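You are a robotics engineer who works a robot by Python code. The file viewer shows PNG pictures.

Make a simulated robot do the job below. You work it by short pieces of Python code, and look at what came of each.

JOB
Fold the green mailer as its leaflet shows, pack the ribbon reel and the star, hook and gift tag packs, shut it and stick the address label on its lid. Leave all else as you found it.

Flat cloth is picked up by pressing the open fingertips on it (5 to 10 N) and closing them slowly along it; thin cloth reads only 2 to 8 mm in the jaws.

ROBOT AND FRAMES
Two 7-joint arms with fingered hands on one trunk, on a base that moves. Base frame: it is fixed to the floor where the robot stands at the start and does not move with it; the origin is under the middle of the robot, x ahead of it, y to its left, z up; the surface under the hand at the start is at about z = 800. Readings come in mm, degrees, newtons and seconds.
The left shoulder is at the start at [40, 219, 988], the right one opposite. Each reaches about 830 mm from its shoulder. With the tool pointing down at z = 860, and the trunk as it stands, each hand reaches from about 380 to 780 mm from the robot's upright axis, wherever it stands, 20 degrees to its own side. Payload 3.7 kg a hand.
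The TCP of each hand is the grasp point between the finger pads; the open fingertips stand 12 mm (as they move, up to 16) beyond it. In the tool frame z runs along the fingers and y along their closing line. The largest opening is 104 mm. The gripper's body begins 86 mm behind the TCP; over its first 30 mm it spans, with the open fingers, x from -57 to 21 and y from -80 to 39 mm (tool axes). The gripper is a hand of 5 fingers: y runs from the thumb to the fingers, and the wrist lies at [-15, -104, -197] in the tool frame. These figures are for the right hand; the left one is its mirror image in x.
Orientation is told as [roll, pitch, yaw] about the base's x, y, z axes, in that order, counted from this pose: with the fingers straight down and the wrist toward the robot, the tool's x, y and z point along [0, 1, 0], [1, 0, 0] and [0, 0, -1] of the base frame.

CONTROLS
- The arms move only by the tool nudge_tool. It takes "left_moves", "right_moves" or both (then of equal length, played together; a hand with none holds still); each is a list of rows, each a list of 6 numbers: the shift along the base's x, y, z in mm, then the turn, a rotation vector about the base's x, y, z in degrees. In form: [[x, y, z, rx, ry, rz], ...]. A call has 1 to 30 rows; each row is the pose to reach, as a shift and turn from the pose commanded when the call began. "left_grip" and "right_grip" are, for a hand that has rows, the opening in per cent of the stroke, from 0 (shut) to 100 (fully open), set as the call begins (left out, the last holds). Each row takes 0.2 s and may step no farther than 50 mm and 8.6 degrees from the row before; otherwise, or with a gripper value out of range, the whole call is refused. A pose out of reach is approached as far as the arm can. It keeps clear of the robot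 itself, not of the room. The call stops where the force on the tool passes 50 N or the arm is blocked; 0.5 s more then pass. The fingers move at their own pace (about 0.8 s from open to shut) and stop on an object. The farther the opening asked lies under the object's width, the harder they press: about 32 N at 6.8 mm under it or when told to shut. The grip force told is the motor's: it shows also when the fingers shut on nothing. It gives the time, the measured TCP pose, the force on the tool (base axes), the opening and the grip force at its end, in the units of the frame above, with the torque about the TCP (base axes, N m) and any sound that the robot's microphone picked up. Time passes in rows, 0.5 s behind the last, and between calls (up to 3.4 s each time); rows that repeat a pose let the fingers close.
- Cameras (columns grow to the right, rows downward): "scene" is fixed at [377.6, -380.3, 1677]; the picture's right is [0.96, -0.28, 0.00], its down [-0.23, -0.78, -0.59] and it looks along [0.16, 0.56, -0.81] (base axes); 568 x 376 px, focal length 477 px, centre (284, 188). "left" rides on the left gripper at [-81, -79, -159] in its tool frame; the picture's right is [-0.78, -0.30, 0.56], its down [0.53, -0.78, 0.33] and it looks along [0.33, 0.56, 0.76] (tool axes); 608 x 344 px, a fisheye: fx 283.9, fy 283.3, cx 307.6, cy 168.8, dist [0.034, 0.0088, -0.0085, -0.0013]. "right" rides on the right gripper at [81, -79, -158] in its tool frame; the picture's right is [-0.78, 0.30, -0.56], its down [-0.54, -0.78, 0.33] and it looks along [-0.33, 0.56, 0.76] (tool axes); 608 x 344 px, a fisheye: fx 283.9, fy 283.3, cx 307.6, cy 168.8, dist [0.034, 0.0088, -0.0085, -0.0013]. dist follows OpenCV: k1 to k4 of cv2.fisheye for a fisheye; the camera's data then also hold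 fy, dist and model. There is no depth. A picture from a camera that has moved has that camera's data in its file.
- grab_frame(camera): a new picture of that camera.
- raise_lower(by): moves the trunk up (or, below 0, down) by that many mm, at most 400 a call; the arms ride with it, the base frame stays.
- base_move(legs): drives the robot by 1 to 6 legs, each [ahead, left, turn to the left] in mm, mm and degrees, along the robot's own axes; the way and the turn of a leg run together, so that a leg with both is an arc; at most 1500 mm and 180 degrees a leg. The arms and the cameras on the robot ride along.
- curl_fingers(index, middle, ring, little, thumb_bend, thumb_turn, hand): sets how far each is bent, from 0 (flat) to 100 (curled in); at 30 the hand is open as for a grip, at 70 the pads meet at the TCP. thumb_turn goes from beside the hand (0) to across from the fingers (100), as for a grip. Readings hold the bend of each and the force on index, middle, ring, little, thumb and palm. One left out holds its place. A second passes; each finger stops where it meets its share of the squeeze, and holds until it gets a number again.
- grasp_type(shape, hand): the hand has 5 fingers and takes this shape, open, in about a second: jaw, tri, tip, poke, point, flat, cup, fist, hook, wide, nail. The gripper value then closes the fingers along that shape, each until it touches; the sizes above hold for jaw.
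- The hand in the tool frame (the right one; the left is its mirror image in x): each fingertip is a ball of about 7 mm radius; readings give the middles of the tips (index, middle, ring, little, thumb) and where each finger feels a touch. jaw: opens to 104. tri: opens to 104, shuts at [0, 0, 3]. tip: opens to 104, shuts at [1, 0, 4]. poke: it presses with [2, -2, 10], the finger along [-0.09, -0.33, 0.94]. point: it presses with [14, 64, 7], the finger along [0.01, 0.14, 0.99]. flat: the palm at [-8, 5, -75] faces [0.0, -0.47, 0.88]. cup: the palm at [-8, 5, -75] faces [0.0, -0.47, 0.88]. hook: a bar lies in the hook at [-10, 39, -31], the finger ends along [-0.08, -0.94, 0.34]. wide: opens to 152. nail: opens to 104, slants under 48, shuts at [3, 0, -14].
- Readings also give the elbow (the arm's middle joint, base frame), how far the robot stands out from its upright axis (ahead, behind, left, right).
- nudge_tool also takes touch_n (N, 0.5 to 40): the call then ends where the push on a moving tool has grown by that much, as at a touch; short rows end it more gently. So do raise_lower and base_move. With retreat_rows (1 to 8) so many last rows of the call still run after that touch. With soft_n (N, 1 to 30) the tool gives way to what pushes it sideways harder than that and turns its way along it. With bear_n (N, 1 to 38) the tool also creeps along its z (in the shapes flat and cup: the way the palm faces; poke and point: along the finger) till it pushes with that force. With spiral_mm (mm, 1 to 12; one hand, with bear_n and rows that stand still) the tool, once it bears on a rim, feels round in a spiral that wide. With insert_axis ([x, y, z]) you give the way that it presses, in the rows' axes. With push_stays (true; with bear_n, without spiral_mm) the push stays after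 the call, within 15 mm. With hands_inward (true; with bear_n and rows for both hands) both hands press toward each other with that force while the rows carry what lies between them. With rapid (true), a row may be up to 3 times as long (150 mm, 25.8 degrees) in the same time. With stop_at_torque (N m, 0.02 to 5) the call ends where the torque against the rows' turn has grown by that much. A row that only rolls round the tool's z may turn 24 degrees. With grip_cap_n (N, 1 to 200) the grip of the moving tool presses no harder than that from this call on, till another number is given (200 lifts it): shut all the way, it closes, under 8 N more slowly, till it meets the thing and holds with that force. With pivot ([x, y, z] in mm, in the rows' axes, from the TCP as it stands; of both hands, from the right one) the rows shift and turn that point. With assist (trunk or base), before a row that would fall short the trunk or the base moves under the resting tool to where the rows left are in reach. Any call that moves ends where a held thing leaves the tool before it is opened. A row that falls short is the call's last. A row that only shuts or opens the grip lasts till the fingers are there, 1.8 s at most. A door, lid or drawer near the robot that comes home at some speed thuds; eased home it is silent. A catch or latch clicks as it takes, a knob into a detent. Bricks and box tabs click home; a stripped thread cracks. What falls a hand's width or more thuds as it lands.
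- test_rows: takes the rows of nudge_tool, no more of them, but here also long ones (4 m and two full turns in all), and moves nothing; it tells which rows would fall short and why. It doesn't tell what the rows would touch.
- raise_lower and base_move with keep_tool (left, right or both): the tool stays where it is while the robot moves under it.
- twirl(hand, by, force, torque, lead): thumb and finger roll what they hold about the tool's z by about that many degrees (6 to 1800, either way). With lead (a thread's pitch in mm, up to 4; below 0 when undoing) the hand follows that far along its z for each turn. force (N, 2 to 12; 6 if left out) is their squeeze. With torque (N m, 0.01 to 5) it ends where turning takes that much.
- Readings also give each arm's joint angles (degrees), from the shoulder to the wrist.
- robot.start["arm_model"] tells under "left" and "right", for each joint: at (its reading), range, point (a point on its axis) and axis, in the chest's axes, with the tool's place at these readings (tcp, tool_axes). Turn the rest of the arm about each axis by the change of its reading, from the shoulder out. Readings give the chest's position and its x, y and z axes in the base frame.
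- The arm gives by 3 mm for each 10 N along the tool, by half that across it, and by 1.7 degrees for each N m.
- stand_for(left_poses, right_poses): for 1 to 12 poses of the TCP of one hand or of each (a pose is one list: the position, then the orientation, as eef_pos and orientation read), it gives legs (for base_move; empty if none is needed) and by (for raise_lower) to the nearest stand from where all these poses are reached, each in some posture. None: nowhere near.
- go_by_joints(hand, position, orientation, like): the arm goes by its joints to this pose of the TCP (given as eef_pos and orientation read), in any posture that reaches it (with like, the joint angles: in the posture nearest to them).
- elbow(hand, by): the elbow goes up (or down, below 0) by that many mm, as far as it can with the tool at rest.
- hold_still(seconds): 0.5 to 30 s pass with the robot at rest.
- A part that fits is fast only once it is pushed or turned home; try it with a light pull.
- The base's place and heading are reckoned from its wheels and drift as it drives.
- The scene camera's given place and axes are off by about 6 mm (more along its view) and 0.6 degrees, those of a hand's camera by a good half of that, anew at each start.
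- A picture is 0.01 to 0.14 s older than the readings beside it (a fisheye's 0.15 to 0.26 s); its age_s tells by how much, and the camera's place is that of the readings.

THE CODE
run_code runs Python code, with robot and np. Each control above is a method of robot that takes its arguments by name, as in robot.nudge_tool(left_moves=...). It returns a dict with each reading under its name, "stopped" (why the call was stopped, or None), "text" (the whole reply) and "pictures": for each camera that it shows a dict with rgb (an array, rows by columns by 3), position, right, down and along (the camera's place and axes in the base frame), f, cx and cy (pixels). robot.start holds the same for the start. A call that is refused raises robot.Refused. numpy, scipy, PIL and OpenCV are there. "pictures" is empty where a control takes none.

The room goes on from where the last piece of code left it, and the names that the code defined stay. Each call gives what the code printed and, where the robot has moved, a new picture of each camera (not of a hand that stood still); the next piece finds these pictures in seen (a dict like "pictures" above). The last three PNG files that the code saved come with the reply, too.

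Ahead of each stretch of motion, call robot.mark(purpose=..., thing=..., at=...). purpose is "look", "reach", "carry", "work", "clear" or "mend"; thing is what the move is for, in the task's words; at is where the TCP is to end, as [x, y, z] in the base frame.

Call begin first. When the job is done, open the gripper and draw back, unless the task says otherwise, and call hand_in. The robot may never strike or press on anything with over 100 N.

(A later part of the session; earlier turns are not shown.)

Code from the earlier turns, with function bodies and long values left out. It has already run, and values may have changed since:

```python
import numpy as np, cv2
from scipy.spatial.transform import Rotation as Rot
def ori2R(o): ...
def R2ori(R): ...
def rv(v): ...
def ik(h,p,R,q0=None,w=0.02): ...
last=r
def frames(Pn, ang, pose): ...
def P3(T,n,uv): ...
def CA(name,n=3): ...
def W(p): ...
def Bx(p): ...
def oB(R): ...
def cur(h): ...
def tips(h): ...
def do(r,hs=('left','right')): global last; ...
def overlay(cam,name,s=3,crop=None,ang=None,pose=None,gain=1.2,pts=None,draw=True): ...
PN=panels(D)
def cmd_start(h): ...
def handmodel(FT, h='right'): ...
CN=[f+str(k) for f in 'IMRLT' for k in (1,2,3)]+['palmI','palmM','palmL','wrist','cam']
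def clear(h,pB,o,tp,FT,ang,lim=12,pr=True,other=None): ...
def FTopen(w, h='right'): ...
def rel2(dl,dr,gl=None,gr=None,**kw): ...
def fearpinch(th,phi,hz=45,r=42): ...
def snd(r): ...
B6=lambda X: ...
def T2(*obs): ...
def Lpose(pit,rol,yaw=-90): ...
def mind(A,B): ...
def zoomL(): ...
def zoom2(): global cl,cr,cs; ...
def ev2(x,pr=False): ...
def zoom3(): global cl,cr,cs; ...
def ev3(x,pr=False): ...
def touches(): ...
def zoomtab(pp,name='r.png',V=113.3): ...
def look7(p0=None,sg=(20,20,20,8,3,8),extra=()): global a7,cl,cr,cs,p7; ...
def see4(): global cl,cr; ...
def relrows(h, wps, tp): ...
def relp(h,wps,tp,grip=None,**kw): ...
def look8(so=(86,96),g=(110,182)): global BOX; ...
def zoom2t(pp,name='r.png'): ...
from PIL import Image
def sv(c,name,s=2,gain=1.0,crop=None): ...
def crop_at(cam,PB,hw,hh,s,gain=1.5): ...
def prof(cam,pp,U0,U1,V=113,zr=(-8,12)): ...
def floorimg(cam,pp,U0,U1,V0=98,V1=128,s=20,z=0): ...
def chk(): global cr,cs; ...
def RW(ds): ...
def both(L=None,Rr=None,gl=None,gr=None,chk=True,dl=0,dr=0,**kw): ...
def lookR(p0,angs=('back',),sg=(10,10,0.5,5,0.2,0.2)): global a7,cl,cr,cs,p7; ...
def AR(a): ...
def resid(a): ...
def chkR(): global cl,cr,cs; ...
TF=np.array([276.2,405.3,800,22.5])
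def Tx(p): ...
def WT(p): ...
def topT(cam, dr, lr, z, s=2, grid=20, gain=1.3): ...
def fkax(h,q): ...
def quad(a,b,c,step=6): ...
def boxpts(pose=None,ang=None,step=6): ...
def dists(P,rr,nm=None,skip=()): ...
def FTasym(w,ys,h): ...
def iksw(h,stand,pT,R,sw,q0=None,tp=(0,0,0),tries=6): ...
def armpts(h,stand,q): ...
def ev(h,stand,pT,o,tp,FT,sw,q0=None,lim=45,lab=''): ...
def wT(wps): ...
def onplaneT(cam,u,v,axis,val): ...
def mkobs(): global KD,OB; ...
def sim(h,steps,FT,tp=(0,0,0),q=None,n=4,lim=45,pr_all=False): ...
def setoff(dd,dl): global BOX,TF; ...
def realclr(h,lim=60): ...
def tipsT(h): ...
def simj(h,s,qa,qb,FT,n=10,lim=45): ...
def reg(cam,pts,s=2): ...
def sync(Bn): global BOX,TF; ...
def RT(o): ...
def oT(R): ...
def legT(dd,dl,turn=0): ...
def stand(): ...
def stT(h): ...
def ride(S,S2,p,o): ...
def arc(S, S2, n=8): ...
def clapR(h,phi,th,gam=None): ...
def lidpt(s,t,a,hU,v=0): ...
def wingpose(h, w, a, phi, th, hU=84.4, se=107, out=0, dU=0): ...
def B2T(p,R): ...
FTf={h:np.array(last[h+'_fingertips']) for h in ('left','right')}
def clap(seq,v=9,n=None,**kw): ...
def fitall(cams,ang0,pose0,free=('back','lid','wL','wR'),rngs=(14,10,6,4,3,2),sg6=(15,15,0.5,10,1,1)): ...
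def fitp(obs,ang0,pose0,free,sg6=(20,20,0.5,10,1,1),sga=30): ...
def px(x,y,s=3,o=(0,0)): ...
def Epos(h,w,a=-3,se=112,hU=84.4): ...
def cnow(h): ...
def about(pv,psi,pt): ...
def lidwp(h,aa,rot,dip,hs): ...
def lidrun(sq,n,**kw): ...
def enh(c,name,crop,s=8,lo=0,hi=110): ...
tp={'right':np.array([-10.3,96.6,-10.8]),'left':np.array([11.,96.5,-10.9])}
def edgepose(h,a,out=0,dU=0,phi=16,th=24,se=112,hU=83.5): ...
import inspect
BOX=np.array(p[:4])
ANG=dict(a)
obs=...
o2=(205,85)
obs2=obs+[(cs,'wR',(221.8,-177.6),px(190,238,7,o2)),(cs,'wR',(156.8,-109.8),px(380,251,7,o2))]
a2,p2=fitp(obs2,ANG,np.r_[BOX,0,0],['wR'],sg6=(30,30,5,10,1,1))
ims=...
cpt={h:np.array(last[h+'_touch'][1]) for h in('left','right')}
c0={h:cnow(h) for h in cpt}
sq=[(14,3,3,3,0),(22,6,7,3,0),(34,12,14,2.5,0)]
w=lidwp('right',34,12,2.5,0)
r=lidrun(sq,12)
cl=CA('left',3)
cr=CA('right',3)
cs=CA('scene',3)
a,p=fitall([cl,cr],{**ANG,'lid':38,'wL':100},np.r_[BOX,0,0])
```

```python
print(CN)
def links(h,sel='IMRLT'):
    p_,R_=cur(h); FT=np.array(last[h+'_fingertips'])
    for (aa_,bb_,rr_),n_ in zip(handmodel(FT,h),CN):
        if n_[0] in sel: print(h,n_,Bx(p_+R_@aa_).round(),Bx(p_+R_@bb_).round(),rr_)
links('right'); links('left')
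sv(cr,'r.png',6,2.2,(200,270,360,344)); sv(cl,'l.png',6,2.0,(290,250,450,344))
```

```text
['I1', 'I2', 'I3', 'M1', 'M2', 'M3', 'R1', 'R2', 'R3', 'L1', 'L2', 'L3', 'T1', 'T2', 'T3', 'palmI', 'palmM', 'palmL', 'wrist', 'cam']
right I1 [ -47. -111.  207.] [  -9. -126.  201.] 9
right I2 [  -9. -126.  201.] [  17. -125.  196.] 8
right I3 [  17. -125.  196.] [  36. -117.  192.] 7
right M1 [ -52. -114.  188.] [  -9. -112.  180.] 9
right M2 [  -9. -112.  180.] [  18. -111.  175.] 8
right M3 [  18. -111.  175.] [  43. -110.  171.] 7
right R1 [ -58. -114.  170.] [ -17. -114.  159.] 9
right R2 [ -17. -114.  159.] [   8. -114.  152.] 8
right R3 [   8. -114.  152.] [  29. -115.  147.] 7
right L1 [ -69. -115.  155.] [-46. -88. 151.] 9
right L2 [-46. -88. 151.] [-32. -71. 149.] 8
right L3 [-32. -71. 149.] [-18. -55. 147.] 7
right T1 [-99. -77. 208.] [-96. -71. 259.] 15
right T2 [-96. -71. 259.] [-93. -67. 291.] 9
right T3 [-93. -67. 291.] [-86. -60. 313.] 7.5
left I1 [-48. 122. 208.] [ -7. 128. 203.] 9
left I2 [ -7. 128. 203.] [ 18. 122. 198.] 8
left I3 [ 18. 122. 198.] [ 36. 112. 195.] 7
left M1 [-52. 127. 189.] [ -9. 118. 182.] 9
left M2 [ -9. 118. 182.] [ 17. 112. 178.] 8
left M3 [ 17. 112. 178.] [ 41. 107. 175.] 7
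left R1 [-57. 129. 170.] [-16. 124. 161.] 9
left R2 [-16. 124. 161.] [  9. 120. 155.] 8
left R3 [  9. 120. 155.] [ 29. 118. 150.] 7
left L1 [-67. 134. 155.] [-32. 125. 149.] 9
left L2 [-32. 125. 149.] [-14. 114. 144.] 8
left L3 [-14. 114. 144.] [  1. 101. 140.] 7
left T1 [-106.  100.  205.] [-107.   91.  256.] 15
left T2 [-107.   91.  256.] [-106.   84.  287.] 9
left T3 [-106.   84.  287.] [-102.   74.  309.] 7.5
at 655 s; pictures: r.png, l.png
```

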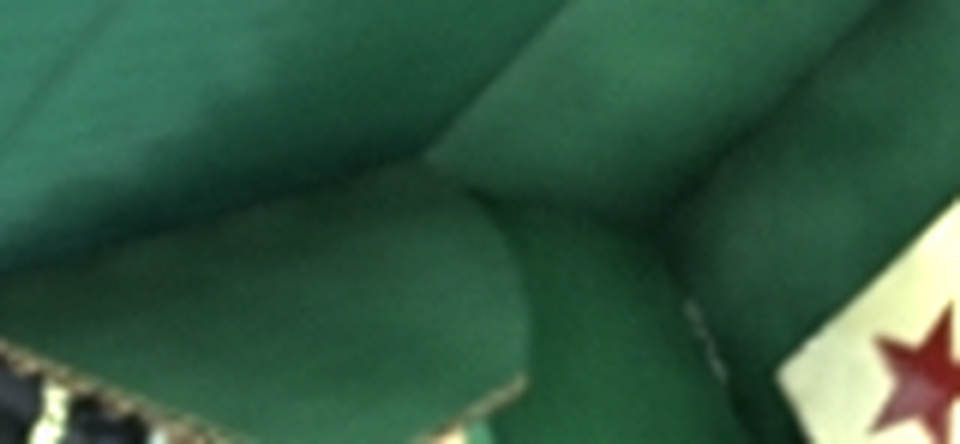

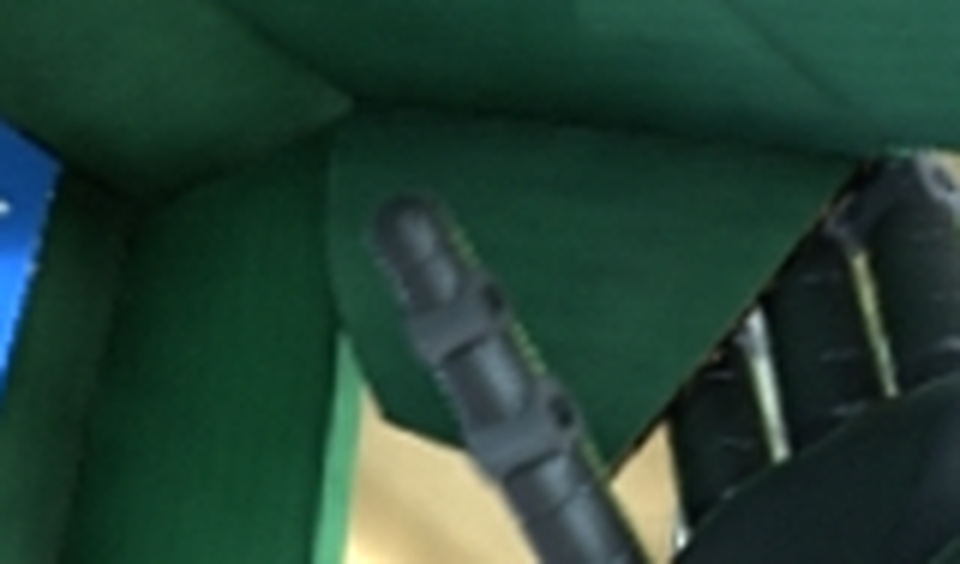

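```python
for h in cpt:
    FT=np.array(last[h+'_fingertips'])
    for aa,rot in((50,16),(59,19)):
        w=lidwp(h,aa,rot,1,2); clear(h,w[0],w[1],cpt[h],FT,{'lid':aa+4.3})
sq=[(42,14,16,2,1),(50,16,18,1.5,2),(59,19,21,1,2)]
w=lidwp('right',59,19,1,2); robot.mark(purpose='work',thing='mailer lid',at=W(w[0]-ori2R(w[1])@cpt['right']).round().tolist())
r=lidrun(sq,10); touches(); snd(r)
cl=CA('left',3); cr=CA('right',3); cs=CA('scene',3)
a,p=fitall([cl,cr],{**ANG,'back':89,'lid':59,'wL':95},np.r_[BOX,0,0])
overlay(cl,'l.png',2,None,ang=a,pose=p); overlay(cr,'r.png',2,None,ang=a,pose=p); sv(cs,'s.png',4,1.3,(70,0,300,200))
```

```text
[ -6 108 154] [-80   1  34] {'lid': (-8, 'M2', 'out', [277, 110]), 'tuck': (9, 'M1', 'in', [299, 116]), 'wL': (-8, 'M2', 'out', [284, 112])}
[-17 108 139] [-81  -1  34] {'lid': (-8, 'M2', 'out', [277, 110]), 'tuck': (7, 'M1', 'in', [301, 116]), 'wL': (-8, 'M2', 'out', [285, 111])}
[ -10 -108  151] [ 83   4 -46] {'lid': (-7, 'M3', 'in', [271, -106]), 'tuck': (6, 'I1', 'in', [322, -116]), 'wR': (-8, 'R2', 'out', [277, -141])}
[ -20 -108  136] [ 85   2 -46] {'lid': (-7, 'M3', 'in', [271, -106]), 'tuck': (2, 'I1', 'in', [328, -114]), 'wR': (-8, 'R2', 'out', [284, -142])}
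t 657.0 stopped: None | chest z 1197.9 base [-28.9, 145.9, 25.1]
  left tcpB [-70.4  45.3 142.2] oB [-82.4  -2.6  34. ] FB [0.6 7.9 2.1] w 168.0 ff [0.0, 6.0, 2.9, 0.6, 0.1, 0.0] q [-10  32 -30 126 -46 -34 150] elb [-461.  366.  122.]
  right tcpB [-57.3 -31.9 144.5] oB [ 84.9   2.1 -45.8] FB [-0.9 -8.5 -0.8] w 166.7 ff [0.0, 3.8, 6.6, 0.0, 0.0, 0.0] q [ 10  17 -53 113 -49 -46 152] elb [-466. -310.   94.]
  >> left_touch [None, [8.7, 80.1, -28.2], [30.3, 90.3, -14.0], [42.3, 58.6, -16.3], None]
  >> right_touch [None, [-7.4, 82.1, -22.5], [-25.9, 87.4, -12.2], None, None]
  >> left joints allow a turn about the tool's z of [10.0, -130.0]
  >> right joints allow a turn about the tool's z of [120.0, -290.0]
left touch [None, [-20.1, 114.3, 140.9], [-4.5, 111.3, 118.1], [-32.5, 97.1, 105.1], None]
right touch [None, [-16.8, -106.7, 136.1], [-7.4, -104.0, 116.6], None, None]
SOUND: [] []
n [12, 7] med 0.12 [402.6 430.5 796.1  33.6   0.2   0.1] {'back': 91.0, 'lid': 54.1, 'wL': 95.0, 'wR': 96.0}
dpose [-6.3 -1.9 -6.9] 0.38 tilt [0.2 0.1]
at 657 s; pictures: scene, right, left, l.png, r.png, s.png
```

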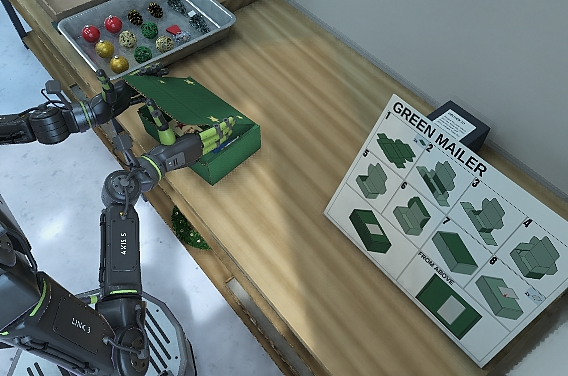

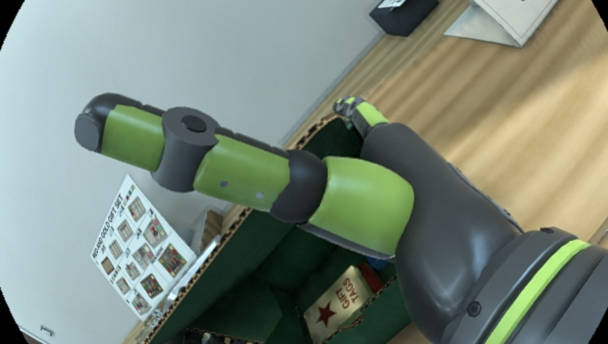

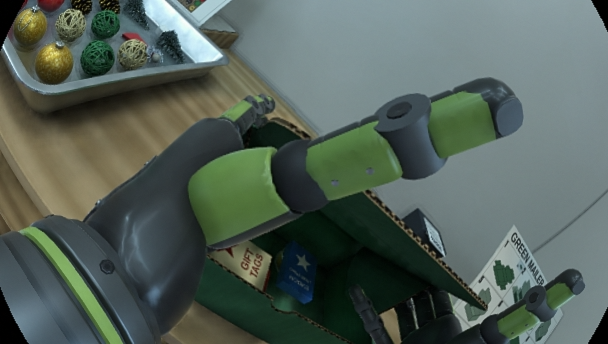

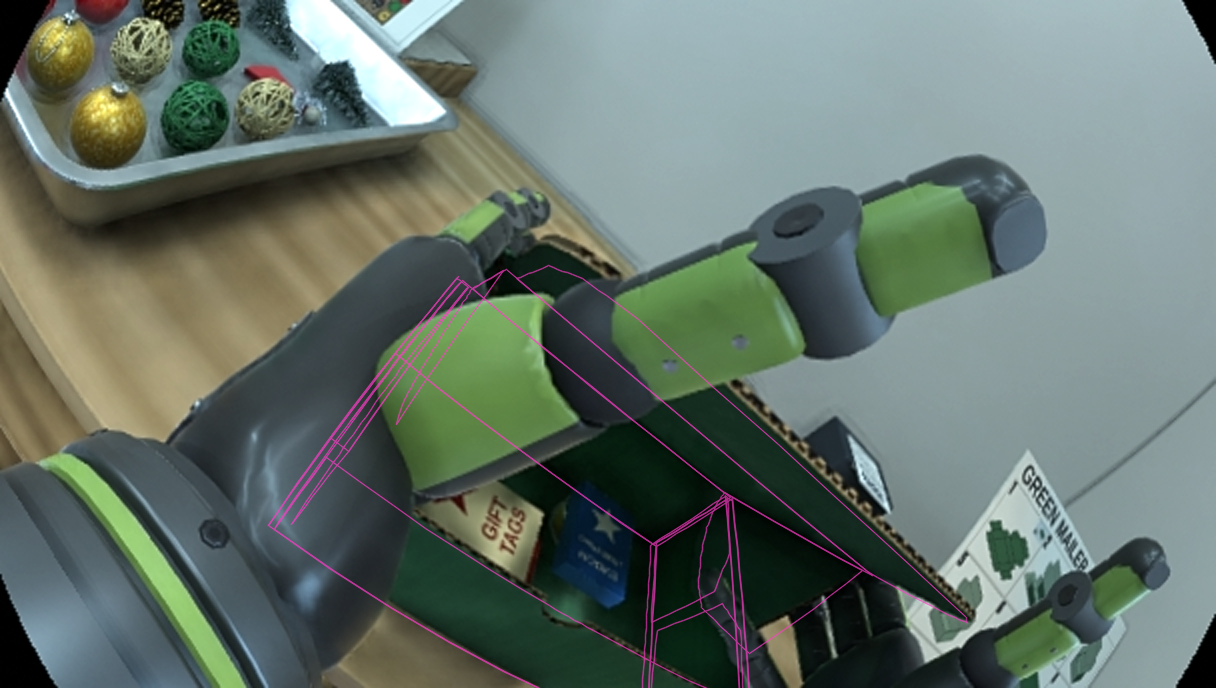

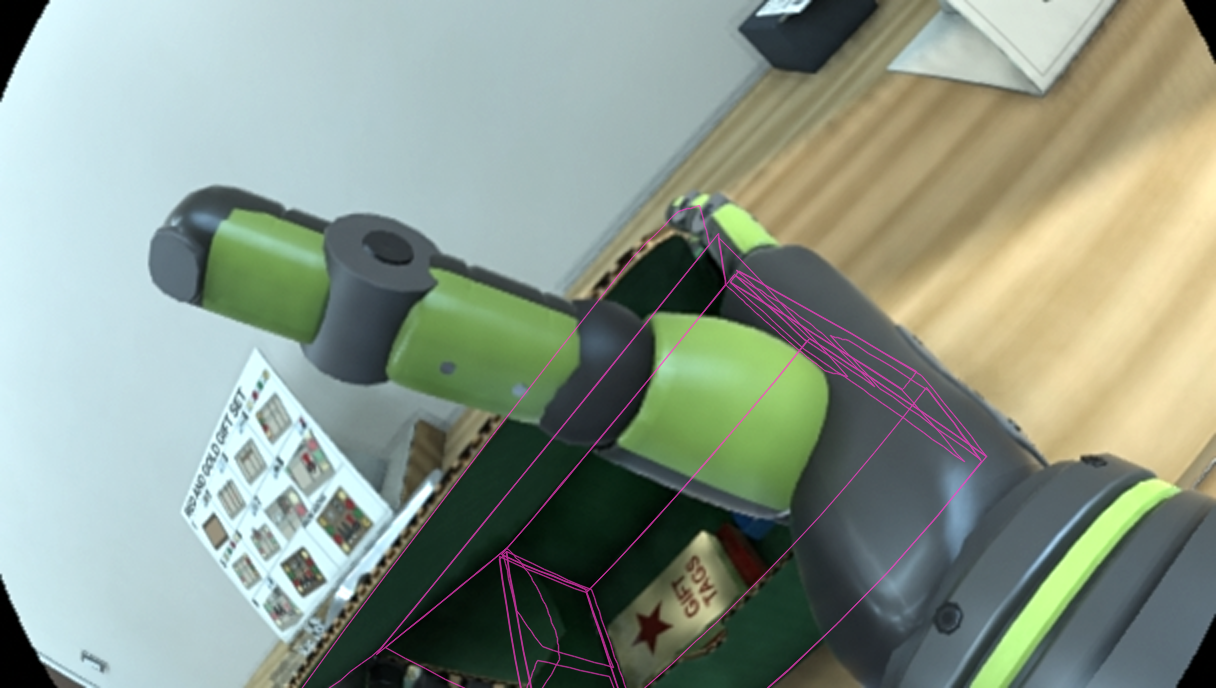

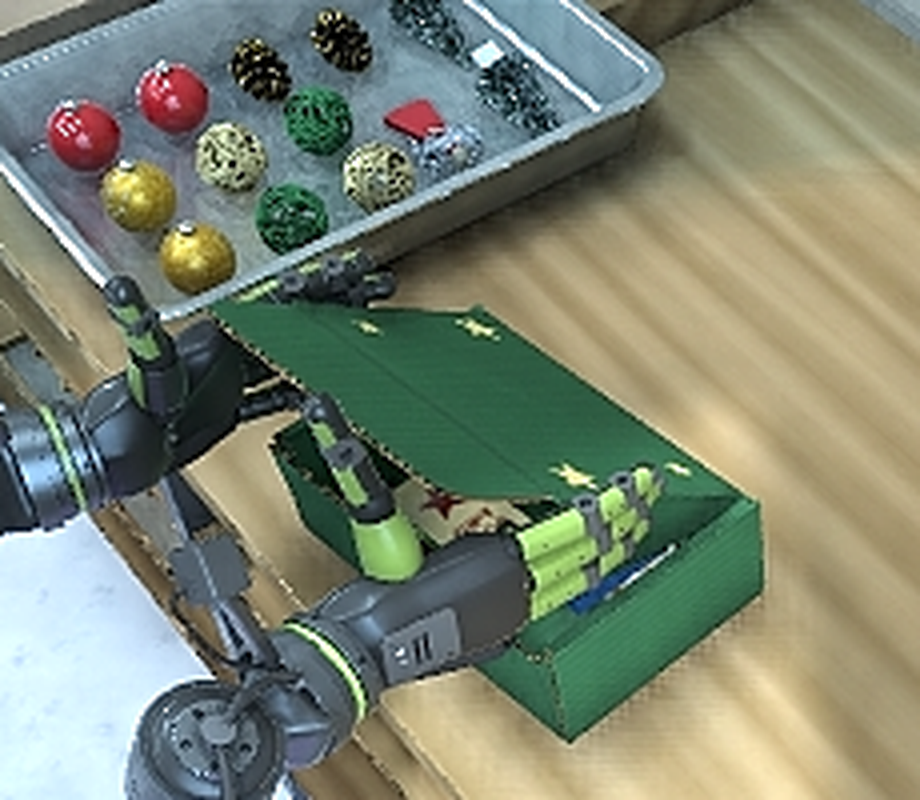

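```python
sv(cl,'l.png',4,2.0,(190,170,500,344)); sv(cr,'r.png',4,2.0,(130,170,440,344))
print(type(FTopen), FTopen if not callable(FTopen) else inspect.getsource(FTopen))
print(FTf, tp)
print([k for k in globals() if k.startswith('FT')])
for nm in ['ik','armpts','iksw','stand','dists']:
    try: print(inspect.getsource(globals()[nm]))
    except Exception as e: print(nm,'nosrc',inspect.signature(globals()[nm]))
```

```text
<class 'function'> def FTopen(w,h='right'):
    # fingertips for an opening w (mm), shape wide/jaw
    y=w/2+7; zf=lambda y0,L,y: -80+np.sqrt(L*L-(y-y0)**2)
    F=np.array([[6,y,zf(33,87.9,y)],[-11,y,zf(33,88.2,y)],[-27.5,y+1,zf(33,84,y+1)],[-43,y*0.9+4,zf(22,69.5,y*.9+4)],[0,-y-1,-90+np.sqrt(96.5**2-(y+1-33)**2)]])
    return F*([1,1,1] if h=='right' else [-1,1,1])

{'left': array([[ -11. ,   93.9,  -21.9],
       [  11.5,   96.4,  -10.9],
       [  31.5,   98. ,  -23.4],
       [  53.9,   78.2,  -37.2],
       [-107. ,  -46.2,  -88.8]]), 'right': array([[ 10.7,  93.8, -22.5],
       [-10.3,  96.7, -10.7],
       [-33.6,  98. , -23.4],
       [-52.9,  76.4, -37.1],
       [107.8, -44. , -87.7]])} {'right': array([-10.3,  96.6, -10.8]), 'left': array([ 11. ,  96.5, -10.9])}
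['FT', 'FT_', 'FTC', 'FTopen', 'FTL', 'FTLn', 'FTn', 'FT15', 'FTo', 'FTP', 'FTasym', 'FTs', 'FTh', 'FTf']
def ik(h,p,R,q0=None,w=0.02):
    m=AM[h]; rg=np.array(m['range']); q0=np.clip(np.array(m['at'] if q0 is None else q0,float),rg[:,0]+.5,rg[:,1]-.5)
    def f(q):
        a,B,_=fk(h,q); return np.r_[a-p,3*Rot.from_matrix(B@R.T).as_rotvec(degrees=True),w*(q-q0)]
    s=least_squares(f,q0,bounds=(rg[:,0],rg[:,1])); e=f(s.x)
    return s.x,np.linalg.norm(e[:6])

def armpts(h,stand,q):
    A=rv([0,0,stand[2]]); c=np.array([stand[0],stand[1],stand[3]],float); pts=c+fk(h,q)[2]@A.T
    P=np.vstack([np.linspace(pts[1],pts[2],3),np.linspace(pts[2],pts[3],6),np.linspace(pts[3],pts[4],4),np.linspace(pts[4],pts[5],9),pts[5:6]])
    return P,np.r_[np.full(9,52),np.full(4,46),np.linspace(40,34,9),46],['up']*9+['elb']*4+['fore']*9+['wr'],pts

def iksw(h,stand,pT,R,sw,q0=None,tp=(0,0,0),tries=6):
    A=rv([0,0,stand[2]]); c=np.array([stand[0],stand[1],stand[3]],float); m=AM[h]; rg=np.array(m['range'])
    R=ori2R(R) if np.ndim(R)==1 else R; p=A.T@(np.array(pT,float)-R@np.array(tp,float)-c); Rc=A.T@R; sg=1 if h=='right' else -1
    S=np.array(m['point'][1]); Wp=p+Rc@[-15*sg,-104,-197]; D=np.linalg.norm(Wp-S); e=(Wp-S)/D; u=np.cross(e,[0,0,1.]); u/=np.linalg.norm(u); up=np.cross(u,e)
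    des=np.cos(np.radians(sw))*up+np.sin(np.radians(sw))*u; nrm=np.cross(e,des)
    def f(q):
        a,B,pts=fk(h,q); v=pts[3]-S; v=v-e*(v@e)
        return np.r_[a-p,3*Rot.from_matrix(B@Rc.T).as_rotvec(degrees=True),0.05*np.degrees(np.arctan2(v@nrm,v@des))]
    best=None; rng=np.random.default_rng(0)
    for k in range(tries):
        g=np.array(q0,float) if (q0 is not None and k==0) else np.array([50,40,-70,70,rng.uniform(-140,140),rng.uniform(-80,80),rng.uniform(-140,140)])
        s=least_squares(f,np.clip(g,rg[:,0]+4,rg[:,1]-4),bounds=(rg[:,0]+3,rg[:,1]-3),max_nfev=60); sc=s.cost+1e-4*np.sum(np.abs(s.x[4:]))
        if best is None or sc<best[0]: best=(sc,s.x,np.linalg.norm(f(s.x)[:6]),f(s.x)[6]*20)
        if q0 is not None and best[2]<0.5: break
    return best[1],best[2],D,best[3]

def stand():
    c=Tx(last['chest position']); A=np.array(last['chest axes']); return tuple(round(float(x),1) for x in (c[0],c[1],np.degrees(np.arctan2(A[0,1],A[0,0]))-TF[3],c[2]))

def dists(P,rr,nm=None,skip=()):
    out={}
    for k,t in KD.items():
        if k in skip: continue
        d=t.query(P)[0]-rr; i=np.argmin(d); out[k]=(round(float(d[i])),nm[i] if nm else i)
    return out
at 657 s; pictures: l.png, r.png
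```

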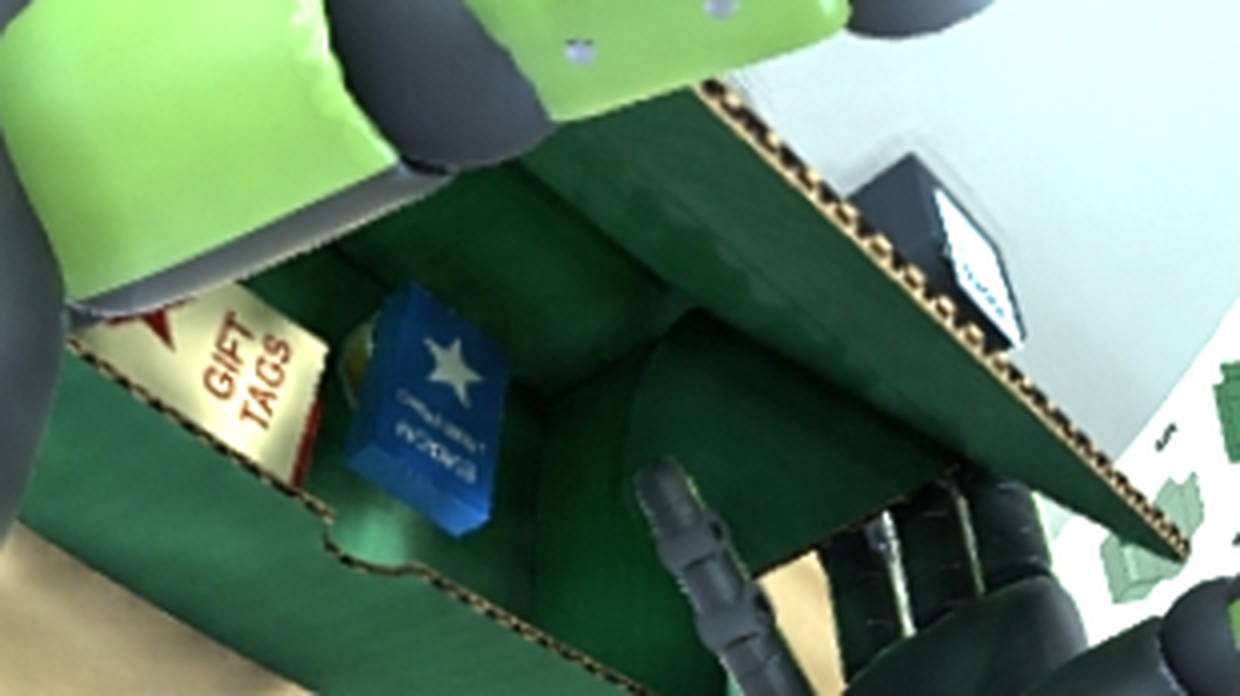

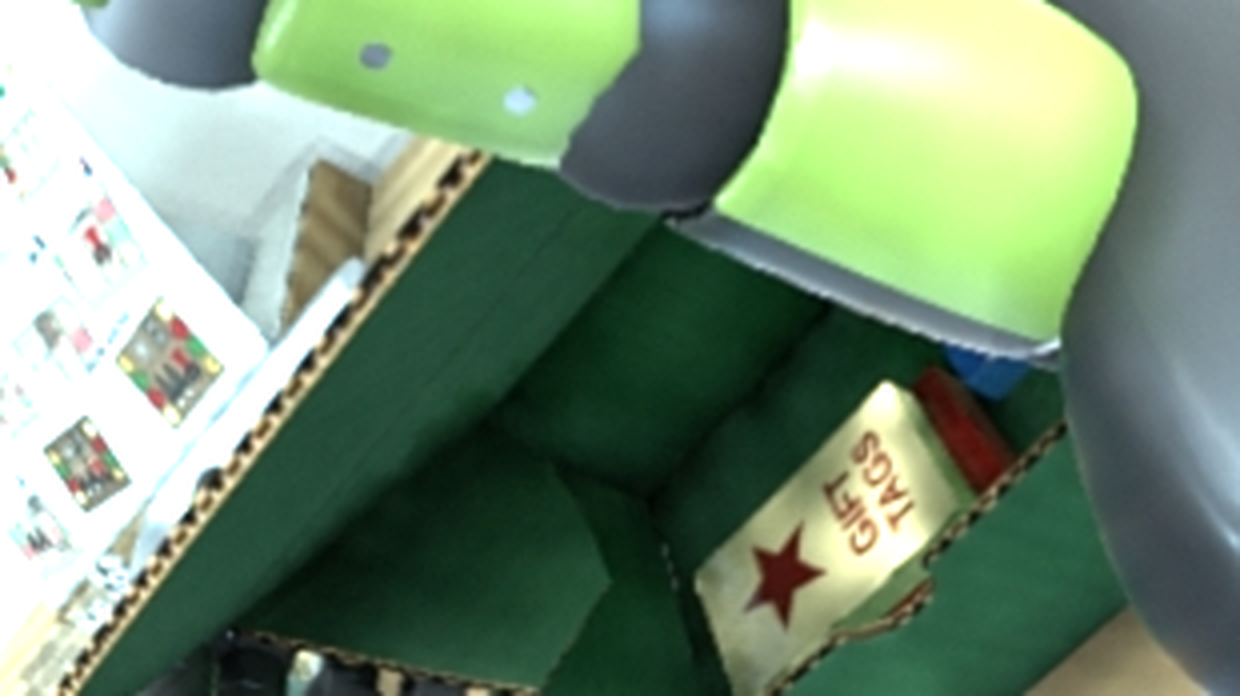

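```python
oL=(190,170); oR=(130,170)
obs=[(cl,'base',(77.8,-111),px(540,405,4,oL)),(cr,'base',(77.8,111),px(648,497,4,oR)),
(cl,'front',(-154.6,12),px(330,512,4,oL)),(cl,'front',(-154.6,-12),px(418,568,4,oL)),
(cr,'front',(-154.6,-12),px(925,565,4,oR)),(cr,'front',(-154.6,12),px(832,642,4,oR)),
(cl,'wR',(156.8,-109.8),px(693,308,4,oL)),(cr,'wL',(156.8,109.8),px(484,425,4,oR)),
(cl,'wR',(299.8,-109.8),px(958,466,4,oL)),(cr,'wL',(299.8,109.8),px(238,632,4,oR)),(cr,'wL',(221.8,177.6),px(611,581,4,oR))]
a,p=fitp(obs,{**ANG,'lid':58,'back':88,'wL':95},np.r_[BOX,0,0],['lid','back','front','wL'])
a,p=fitall([cl,cr],a,p,free=('back','lid','front','tuck'),rngs=(4,3,2),sg6=(3,3,0.3,2,0.3,0.3))
overlay(cl,'l.png',2,None,ang=a,pose=p,gain=1.6); overlay(cr,'r.png',2,None,ang=a,pose=p,gain=1.6)
links('left','IM'); links('right','L')
FT=FTopen(30)
for (aa_,bb_,rr_),n_ in zip(handmodel(FT,'right'),CN): print(n_,np.round(aa_),np.round(bb_),rr_)
```

```text
dpose [-12.    3.7  -0.3] -1.07 tilt [ 0.9 -0.1] {'lid': 60.1, 'back': 88.0, 'front': 85.5, 'wL': 115.3} res [-0.7  0.1  1.3 -0.3 -1.1  2.2 -0.   1.9 -2.6 -1.  -0.8 -1.   0.3 -2.5 -2.6 -2.8  0.5  0.5 -0.9  0.5  0.4  0.1]
n [12, 10] med 0.26 [395.6 434.8 802.6  32.9   1.    0.1] {'back': 95.4, 'lid': 50.0, 'front': 82.4, 'tuck': 0.0}
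dpose [-9.8  5.6 -0.4] -0.32 tilt [1.  0.1]
left I1 [-89. 125. 164.] [-48. 131. 164.] 9
left I2 [-48. 131. 164.] [-22. 124. 162.] 8
left I3 [-22. 124. 162.] [ -4. 114. 160.] 7
left M1 [-90. 130. 144.] [-47. 121. 143.] 9
left M2 [-47. 121. 143.] [-21. 115. 142.] 8
left M3 [-21. 115. 142.] [  3. 109. 142.] 7
right L1 [-107. -112.  106.] [-84. -85. 105.] 9
right L2 [-84. -85. 105.] [-70. -68. 105.] 8
right L3 [-70. -68. 105.] [-56. -52. 104.] 7
I1 [ 10.  30. -79.] [  8.  36. -37.] 9
I2 [  8.  36. -37.] [  7.  31. -12.] 8
I3 [  7.  31. -12.] [ 6. 22.  7.] 7
M1 [-10.  31. -81.] [-10.  38. -37.] 9
M2 [-10.  38. -37.] [-11.  32. -11.] 8
M3 [-11.  32. -11.] [-11.  22.   8.] 7
R1 [-29.  29. -82.] [-28.  37. -41.] 9
R2 [-28.  37. -41.] [-28.  32. -15.] 8
R3 [-28.  32. -15.] [-28.  23.   3.] 7
L1 [-46.  24. -88.] [-45.  28. -52.] 9
L2 [-45.  28. -52.] [-44.  27. -30.] 8
L3 [-44.  27. -30.] [-43.  24. -11.] 7
T1 [  2. -30. -92.] [  1. -31. -45.] 15
T2 [  1. -31. -45.] [  0. -30. -15.] 9
T3 [  0. -30. -15.] [  0. -23.   6.] 7.5
palmI [  4.  22. -88.] [  -6.  -38. -128.] 19
palmM [-16.  22. -88.] [ -16.  -38. -128.] 19
palmL [-38.  22. -88.] [ -26.  -38. -128.] 19
wrist [ -15.  -45. -135.] [ -15. -104. -197.] 36
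cam [  81.  -79. -158.] [  81.  -79. -158.] 25
at 657 s; pictures: l.png, r.png
```

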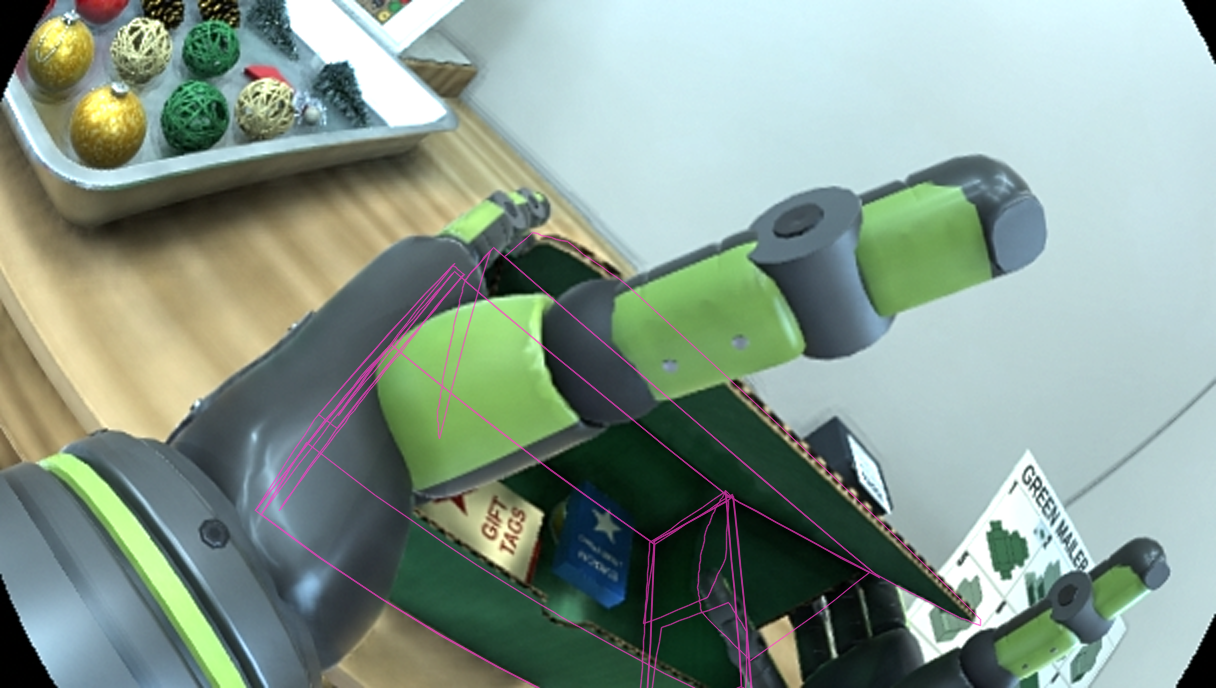

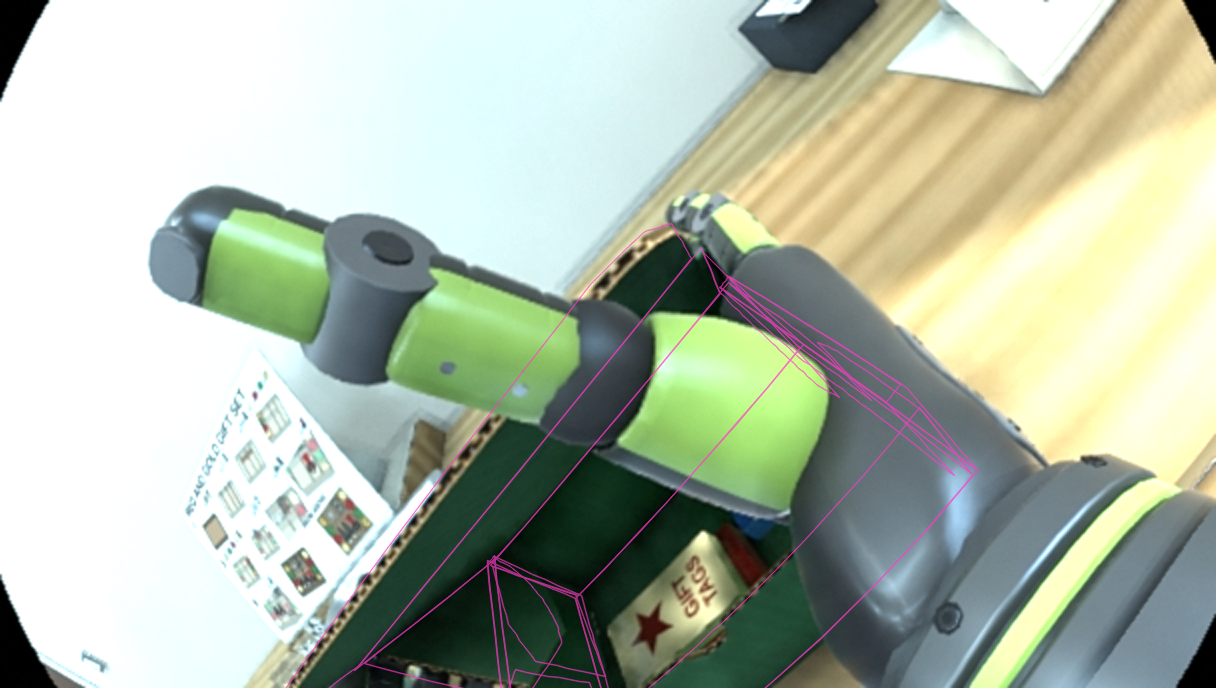

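```python
BOX=np.r_[W([-11,4,0]),BOX[3]-0.7]; ANG.update(back=88,lid=59,front=85,wL=112,wR=100,tuck=0)
print('box T',Tx(BOX[:3]).round(),BOX[3]-TF[3],'stand',stand())
def tuckframe(aL,t,back=88):
    T=frames(PN,{**ANG,'back':back,'lid':aL+90-back,'tuck':t},np.zeros(4)); C=P3(T,'tuck',[(306.77,0)])[0]
    b=np.radians(aL+t); e=np.array([-np.sin(b),0,np.cos(b)]); n=np.array([np.cos(b),0,np.sin(b)]); return C,e,n
def twistpose(aL,t,et,ei,vt,vi,psi):
    C,e,n=tuckframe(aL,t); Pt=C+et*e-7.5*n+[0,vt,0]; Pi=C+ei*e+10*n+[0,vi,0]; D=np.linalg.norm(Pi-Pt)
    w=np.sqrt(D*D-36)-15; FT=FTopen(w); d=FT[0]-FT[4]; d/=np.linalg.norm(d); u=(Pi-Pt)/D
    zt=np.array([0,0,1.])-d*d[2]; zt/=np.linalg.norm(zt); zb=np.array([0,1.,0])-u*u[1]; zb/=np.linalg.norm(zb); zb=rv(u*psi)@zb
    R=np.c_[u,zb,np.cross(u,zb)]@np.c_[d,zt,np.cross(d,zt)].T
    return Pt-R@FT[4],R,w,FT
def ikB(h,pB,R,q0):
    s=stand(); A=rv([0,0,s[2]]); c=np.array([s[0],s[1],s[3]]); pT=Tx(W(pB)); RT_=rv([0,0,BOX[3]-TF[3]])@R
    q,e=ik(h,A.T@(pT-c),A.T@RT_,q0); P,rr,nm,pts=armpts(h,s,q); return q,e,Bx(WT(pts)),dists(P,rr,nm)
for (et,ei,vt,vi,psi) in [(20,58,-88,-82,0),(20,58,-88,-72,0),(20,58,-90,-62,0),(16,58,-90,-62,-15),(16,58,-90,-62,15)]:
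    print('---',et,ei,vt,vi,psi); q=np.array(last['right_joint angles'])
    for t in (0,30,60,85):
        pB,R,w,FT=twistpose(55,t,et,ei,vt,vi,psi); q,e,pts,ds=ikB('right',pB,R,q)
        c=clear('right',pB,R,(0,0,0),FT,{'lid':57,'tuck':t,'wR':96},pr=False)
        print(t,'w%.0f'%w,pB.round(),R2ori(R).round(),'q',q.round(),'e%.0f'%e,'wr',pts[5].round(),'elb',pts[3].round(),c,{k:v for k,v in ds.items() if v[0]<40})
```

```text
box T [118. -37.   3.] 7.9818723293103915 stand (-386.2, -121.7, 0.5, 397.9)
--- 20 58 -88 -82 0
0 w27 [-73. -91. 190.] [-75. -67. 163.] q [ 35.  16. -31.  60. -32.  94.  62.] e0 wr [ -32. -299.  119.] elb [-320. -338.  155.] {'lid': (11, 'T2', 'in', [323, -110]), 'tuck': (0, 'T3', 'in', [327, -88])} {}
30 w27 [-82. -91. 172.] [-86. -38. 172.] q [ 40.  14. -32.  54. -42. 107.  35.] e0 wr [ -10. -299.  131.] elb [-300. -332.  169.] {'lid': (11, 'T2', 'in', [316, -110]), 'tuck': (0, 'T3', 'in', [327, -88]), 'wR': (12, 'T2', 'out', [316, -127])} {}
60 w27 [-81. -91. 152.] [-90.  -8. 173.] q [ 43.  14. -34.  54. -54. 111.   6.] e0 wr [   2. -299.  152.] elb [-288. -335.  181.] {'lid': (11, 'T2', 'in', [306, -110]), 'tuck': (0, 'T3', 'in', [327, -88]), 'wR': (3, 'T2', 'out', [306, -129])} {}
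85 w27 [-72. -91. 137.] [-93.  17. 173.] q [ 44.  16. -35.  57. -64. 109. -17.] e0 wr [   2. -299.  173.] elb [-288. -343.  185.] {'lid': (9, 'T2', 'in', [298, -110]), 'tuck': (0, 'T3', 'in', [327, -88]), 'wR': (-5, 'T2', 'out', [298, -127])} {}
--- 20 58 -88 -72 0
0 w29 [-74. -86. 191.] [-54. -61. 137.] q [ 33.  23. -34.  75. -37.  78.  66.] e0 wr [ -56. -307.  162.] elb [-341. -375.  158.] {'tuck': (0, 'T3', 'in', [327, -88])} {}
30 w29 [-83. -86. 173.] [-78. -35. 156.] q [ 33.  22. -32.  73. -44.  88.  39.] e0 wr [ -53. -307.  156.] elb [-340. -367.  154.] {'tuck': (0, 'T3', 'in', [327, -88])} {}
60 w29 [-82. -86. 152.] [-90.  -7. 161.] q [ 33.  21. -31.  71. -53.  94.   9.] e0 wr [ -48. -307.  153.] elb [-336. -362.  154.] {'tuck': (0, 'T3', 'in', [327, -88]), 'wR': (8, 'T2', 'out', [310, -132])} {}
85 w29 [-73. -86. 137.] [-98.  16. 160.] q [ 34.  20. -31.  70. -61.  96. -16.] e0 wr [ -43. -307.  152.] elb [-332. -359.  156.] {'tuck': (0, 'T3', 'in', [327, -88]), 'wR': (-1, 'T2', 'out', [300, -132])} {}
--- 20 58 -90 -62 0
0 w35 [-75. -82. 192.] [-42. -52. 121.] q [ 34.  31. -38.  88. -44.  64.  73.] e0 wr [ -81. -305.  208.] elb [-352. -411.  175.] {'tuck': (-1, 'T3', 'in', [331, -104])} {}
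30 w35 [-85. -82. 173.] [-72. -31. 142.] q [ 28.  29. -33.  90. -48.  70.  43.] e0 wr [ -98. -305.  183.] elb [-374. -400.  154.] {'tuck': (-1, 'T3', 'in', [331, -104])} {}
60 w35 [-84. -82. 152.] [-90.  -7. 148.] q [ 25.  26. -30.  86. -54.  76.  11.] e0 wr [-100. -305.  154.] elb [-383. -383.  139.] {'tuck': (-1, 'T3', 'in', [331, -104])} {}
85 w35 [-75. -82. 136.] [-104.   14.  147.] q [ 25.  23. -29.  80. -58.  81. -17.] e0 wr [ -91. -305.  131.] elb [-377. -367.  133.] {'tuck': (-1, 'T3', 'in', [331, -104]), 'wR': (3, 'T2', 'out', [303, -136])} {}
--- 16 58 -90 -62 -15
0 w38 [-75. -82. 190.] [-64. -52. 129.] q [ 22.  27. -29.  93. -44.  60.  58.] e0 wr [-117. -301.  169.] elb [-395. -390.  137.] {'lid': (10, 'T3', 'in', [323, -90]), 'tuck': (0, 'T3', 'in', [323, -90])} {}
30 w38 [-84. -82. 171.] [-90. -30. 147.] q [ 20.  22. -25.  85. -45.  75.  25.] e0 wr [-110. -301.  132.] elb [-397. -363.  122.] {'lid': (10, 'T3', 'in', [317, -90]), 'tuck': (0, 'T3', 'in', [323, -90])} {}
60 w38 [-82. -82. 151.] [-106.   -4.  152.] q [ 24.  17. -24.  74. -50.  89.  -7.] e0 wr [ -85. -301.  103.] elb [-375. -342.  123.] {'lid': (10, 'T3', 'in', [308, -90]), 'tuck': (0, 'T3', 'in', [323, -90]), 'wR': (8, 'T2', 'out', [309, -136]), 'table': (2, 'cam')} {}
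85 w38 [-73. -82. 136.] [-118.   18.  150.] q [ 29.  14. -25.  62. -57.  98. -35.] e0 wr [ -56. -301.   91.] elb [-345. -329.  135.] {'lid': (9, 'T3', 'in', [301, -90]), 'tuck': (0, 'T3', 'in', [323, -90]), 'wR': (-3, 'T2', 'out', [297, -134]), 'table': (-1, 'cam')} {}
--- 16 58 -90 -62 15
0 w38 [-71. -81. 192.] [-30. -51. 124.] q [ 45.  27. -45.  75. -43.  78.  78.] e0 wr [ -28. -298.  224.] elb [-304. -396.  203.] {'lid': (10, 'T3', 'in', [323, -90]), 'tuck': (-4, 'T3', 'in', [326, -107])} {}
30 w38 [-81. -81. 174.] [-59. -30. 143.] q [ 39.  30. -41.  85. -51.  76.  53.] e0 wr [ -60. -298.  223.] elb [-331. -406.  187.] {'lid': (10, 'T3', 'in', [317, -90]), 'tuck': (-4, 'T3', 'in', [326, -107])} {}
60 w38 [-81. -81. 154.] [-76.  -5. 148.] q [ 33.  31. -37.  90. -59.  74.  25.] e0 wr [ -88. -298.  207.] elb [-357. -408.  169.] {'lid': (10, 'T3', 'in', [308, -90]), 'tuck': (-4, 'T3', 'in', [326, -107]), 'wR': (11, 'T3', 'in', [313, -128])} {}
85 w38 [-74. -81. 139.] [-90.  17. 147.] q [ 28.  30. -35.  91. -65.  72.  -0.] e0 wr [-102. -298.  185.] elb [-375. -402.  154.] {'lid': (9, 'T3', 'in', [301, -90]), 'tuck': (-4, 'T3', 'in', [326, -107]), 'wR': (4, 'T3', 'in', [305, -129])} {}
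at 657 s; pictures: none, as the robot has not moved
```

```python
robot.mark(purpose='work',thing='mailer lid',at=np.round(last['left_eef_pos']).tolist())
r=do(robot.curl_fingers(index=28,little=6,hand='left')); touches()
print(last['left_bend'],tips('left').round())
links('left','I')
TW=(22,58,-88,-64,5)
def twp(aL,t,pre=0,dv=0):
    pB,R,w,FT=twistpose(aL,t,*TW); C,e,n=tuckframe(aL,t); M=C+40*e+1.5*n; Q=rv([0,pre,0])
    return M+Q@(pB-M)+[0,dv,0],Q@R,w,FT
q=np.array(last['right_joint angles'])
for t,pre,dv in((0,30,-60),(0,30,-30),(0,30,0),(0,0,0),(45,0,0),(88,0,0)):
    pB,R,w,FT=twp(54,t,pre,dv); q,e,pts,ds=ikB('right',pB,R,q)
    c=clear('right',pB,R,(0,0,0),FT,{'lid':56,'tuck':t,'wR':96},pr=False)
    print(t,'w%.0f'%w,pB.round(),R2ori(R).round(),'q',q.round(),'e%.0f'%e,'wr',pts[5].round(),'elb',pts[3].round(),c,{k:v for k,v in ds.items() if v[0]<40})
print(Bx(cur('right')[0]),oB(cur('right')[1]),np.degrees(Rot.from_matrix(twp(54,0,30,-60)[1]@ori2R(oB(cur('right')[1])).T).magnitude()))
```

```text
t 658.4 stopped: None | chest z 1197.9 base [-28.9, 145.8, 25.1]
  left tcpB [-60.3  41.2 142.3] oB [-82.5  -2.4  34.5] FB [-1.2 11.5  2.9] w 169.6 ff [9.6, 1.3, 0.0, 0.0, 0.0, 0.0] q [-10  32 -30 126 -46 -34 150] elb [-453.  358.  124.]
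  right tcpB [-44.7 -37.7 142.9] oB [ 85.    2.6 -45.1] FB [  2.1 -10.8  -2.7] w 165.7 ff [2.4, 4.7, 4.2, 0.0, 0.0, 0.0] q [ 10  17 -53 113 -49 -46 152] elb [-449. -318.   94.]
  >> left_mean force [-6.45, 9.03, 2.4]
  >> left_touch [[-6.1, 55.3, -44.4], [12.1, 78.2, -26.4], None, None, None]
  >> right_mean force [5.86, -9.18, -0.88]
  >> right_touch [[10.6, 54.7, -51.2], [-10.1, 81.6, -24.3], [-25.1, 89.8, -13.8], None, None]
left touch [[-39.7, 107.9, 156.5], [-11.3, 108.6, 137.0], None, None, None]
right touch [[-41.1, -112.2, 155.4], [-5.2, -112.9, 131.3], [6.6, -111.7, 115.1], None, None]
[6.0, 9.0, 1.0, 2.0, 0.0, 1.0] [[   4.  104.  154.]
 [  11.  102.  139.]
 [   5.  118.  122.]
 [ -21.  116.  102.]
 [-145.   74.  259.]]
left I1 [-80. 121. 164.] [-38. 122. 160.] 9
left I2 [-38. 122. 160.] [-13. 115. 157.] 8
left I3 [-13. 115. 157.] [  4. 104. 154.] 7
0 w31 [ -70. -141.  194.] [ 21. -59.  72.] q [ 40.  33. -40.  75. -36.  74. 102.] e0 wr [ -52. -364.  198.] elb [-339. -424.  196.] {} {}
0 w31 [ -70. -111.  194.] [ 21. -59.  72.] q [ 39.  31. -41.  78. -38.  70. 103.] e0 wr [ -52. -334.  198.] elb [-334. -413.  190.] {'tuck': (8, 'I3', 'out', [358, -94])} {}
0 w31 [-70. -81. 194.] [ 21. -59.  72.] q [ 40.  29. -43.  79. -39.  67. 104.] e0 wr [ -52. -304.  198.] elb [-329. -401.  185.] {'tuck': (3, 'T2', 'in', [338, -110])} {}
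0 w31 [-72. -81. 195.] [-35. -55. 120.] q [ 37.  28. -37.  82. -44.  71.  78.] e0 wr [ -58. -304.  208.] elb [-335. -396.  176.] {'tuck': (-2, 'T2', 'in', [333, -110])} {}
45 w31 [-84. -81. 166.] [-76. -22. 148.] q [ 30.  26. -32.  86. -53.  77.  35.] e0 wr [ -83. -304.  185.] elb [-363. -388.  153.] {'tuck': (-2, 'T2', 'in', [333, -110])} {}
88 w31 [-73. -81. 137.] [-98.  15. 149.] q [ 27.  23. -29.  82. -62.  82. -11.] e0 wr [ -85. -304.  152.] elb [-370. -372.  139.] {'tuck': (-2, 'T2', 'in', [333, -110]), 'wR': (2, 'T2', 'out', [303, -136])} {}
[-44.7 -37.7 142.9] [ 85.    2.6 -45.1] 107.43268576951833
at 658 s; pictures: scene
```

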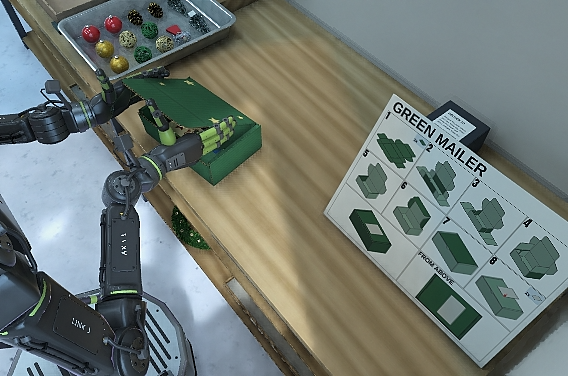

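```python
robot.mark(purpose='clear',thing='mailer lid',at=W(Bx(cur('right')[0])+[0,-14,0]).round().tolist())
dl=[[0,v,0] for v in (2,4,6,8,10,12,13,14,15,16,17,18,19,19,19)]
dr=[[0,-v,0] for v in (0,0,0,0,0,1,2.5,4,6,8,10,12,14,14,14)]
r=rel2(dl,dr); touches(); print(last['left_bend'],tips('left').round()); snd(r)
links('left','I')
cl=CA('left',3); cr=CA('right',3); cs=CA('scene',3)
overlay(cl,'l.png',2,None,gain=1.6); overlay(cr,'r.png',2,None,gain=1.6); sv(cs,'s.png',4,1.3,(70,0,300,200))
```

```text
t 661.9 stopped: None | chest z 1199.0 base [-28.9, 145.9, 25.1]
  left tcpB [-61.8  54.9 142.9] oB [-82.6  -2.1  33.3] FB [0.4 2.1 1.4] w 163.2 ff [1.9, 0.0, 0.0, 0.0, 0.0, 0.0] q [-13  32 -26 126 -43 -29 148] elb [-469.  365.  127.]
  right tcpB [-47.6 -45.  145.5] oB [ 85.3   2.5 -43.8] FB [-0.   0.7 -0.6] w 167.4 ff [0.1, 0.1, 0.0, 0.0, 0.1, 0.1] q [  9  19 -52 114 -47 -44 153] elb [-448. -330.   98.]
  >> left_mean force [-0.34, 1.12, 1.85]
  >> left_touch [[0.6, 40.4, -33.7], None, None, None, None]
  >> right_mean force [-0.17, -0.08, 0.21]
  >> left joints allow a turn about the tool's z of [20.0, -130.0]
  >> right joints allow a turn about the tool's z of [120.0, -40.0]
left touch [[-46.6, 105.0, 148.1], None, None, None, None]
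[30.0, 9.0, 5.0, 3.0, 0.0, 1.0] [[ -13.   87.  141.]
 [  12.  113.  138.]
 [   4.  126.  117.]
 [ -21.  129.  102.]
 [-145.   90.  259.]]
SOUND: [] []
left I1 [-80. 135. 164.] [-41. 121. 154.] 9
left I2 [-41. 121. 154.] [-23. 104. 146.] 8
left I3 [-23. 104. 146.] [-13.  87. 141.] 7
at 662 s; pictures: scene, right, left, l.png, r.png, s.png
```

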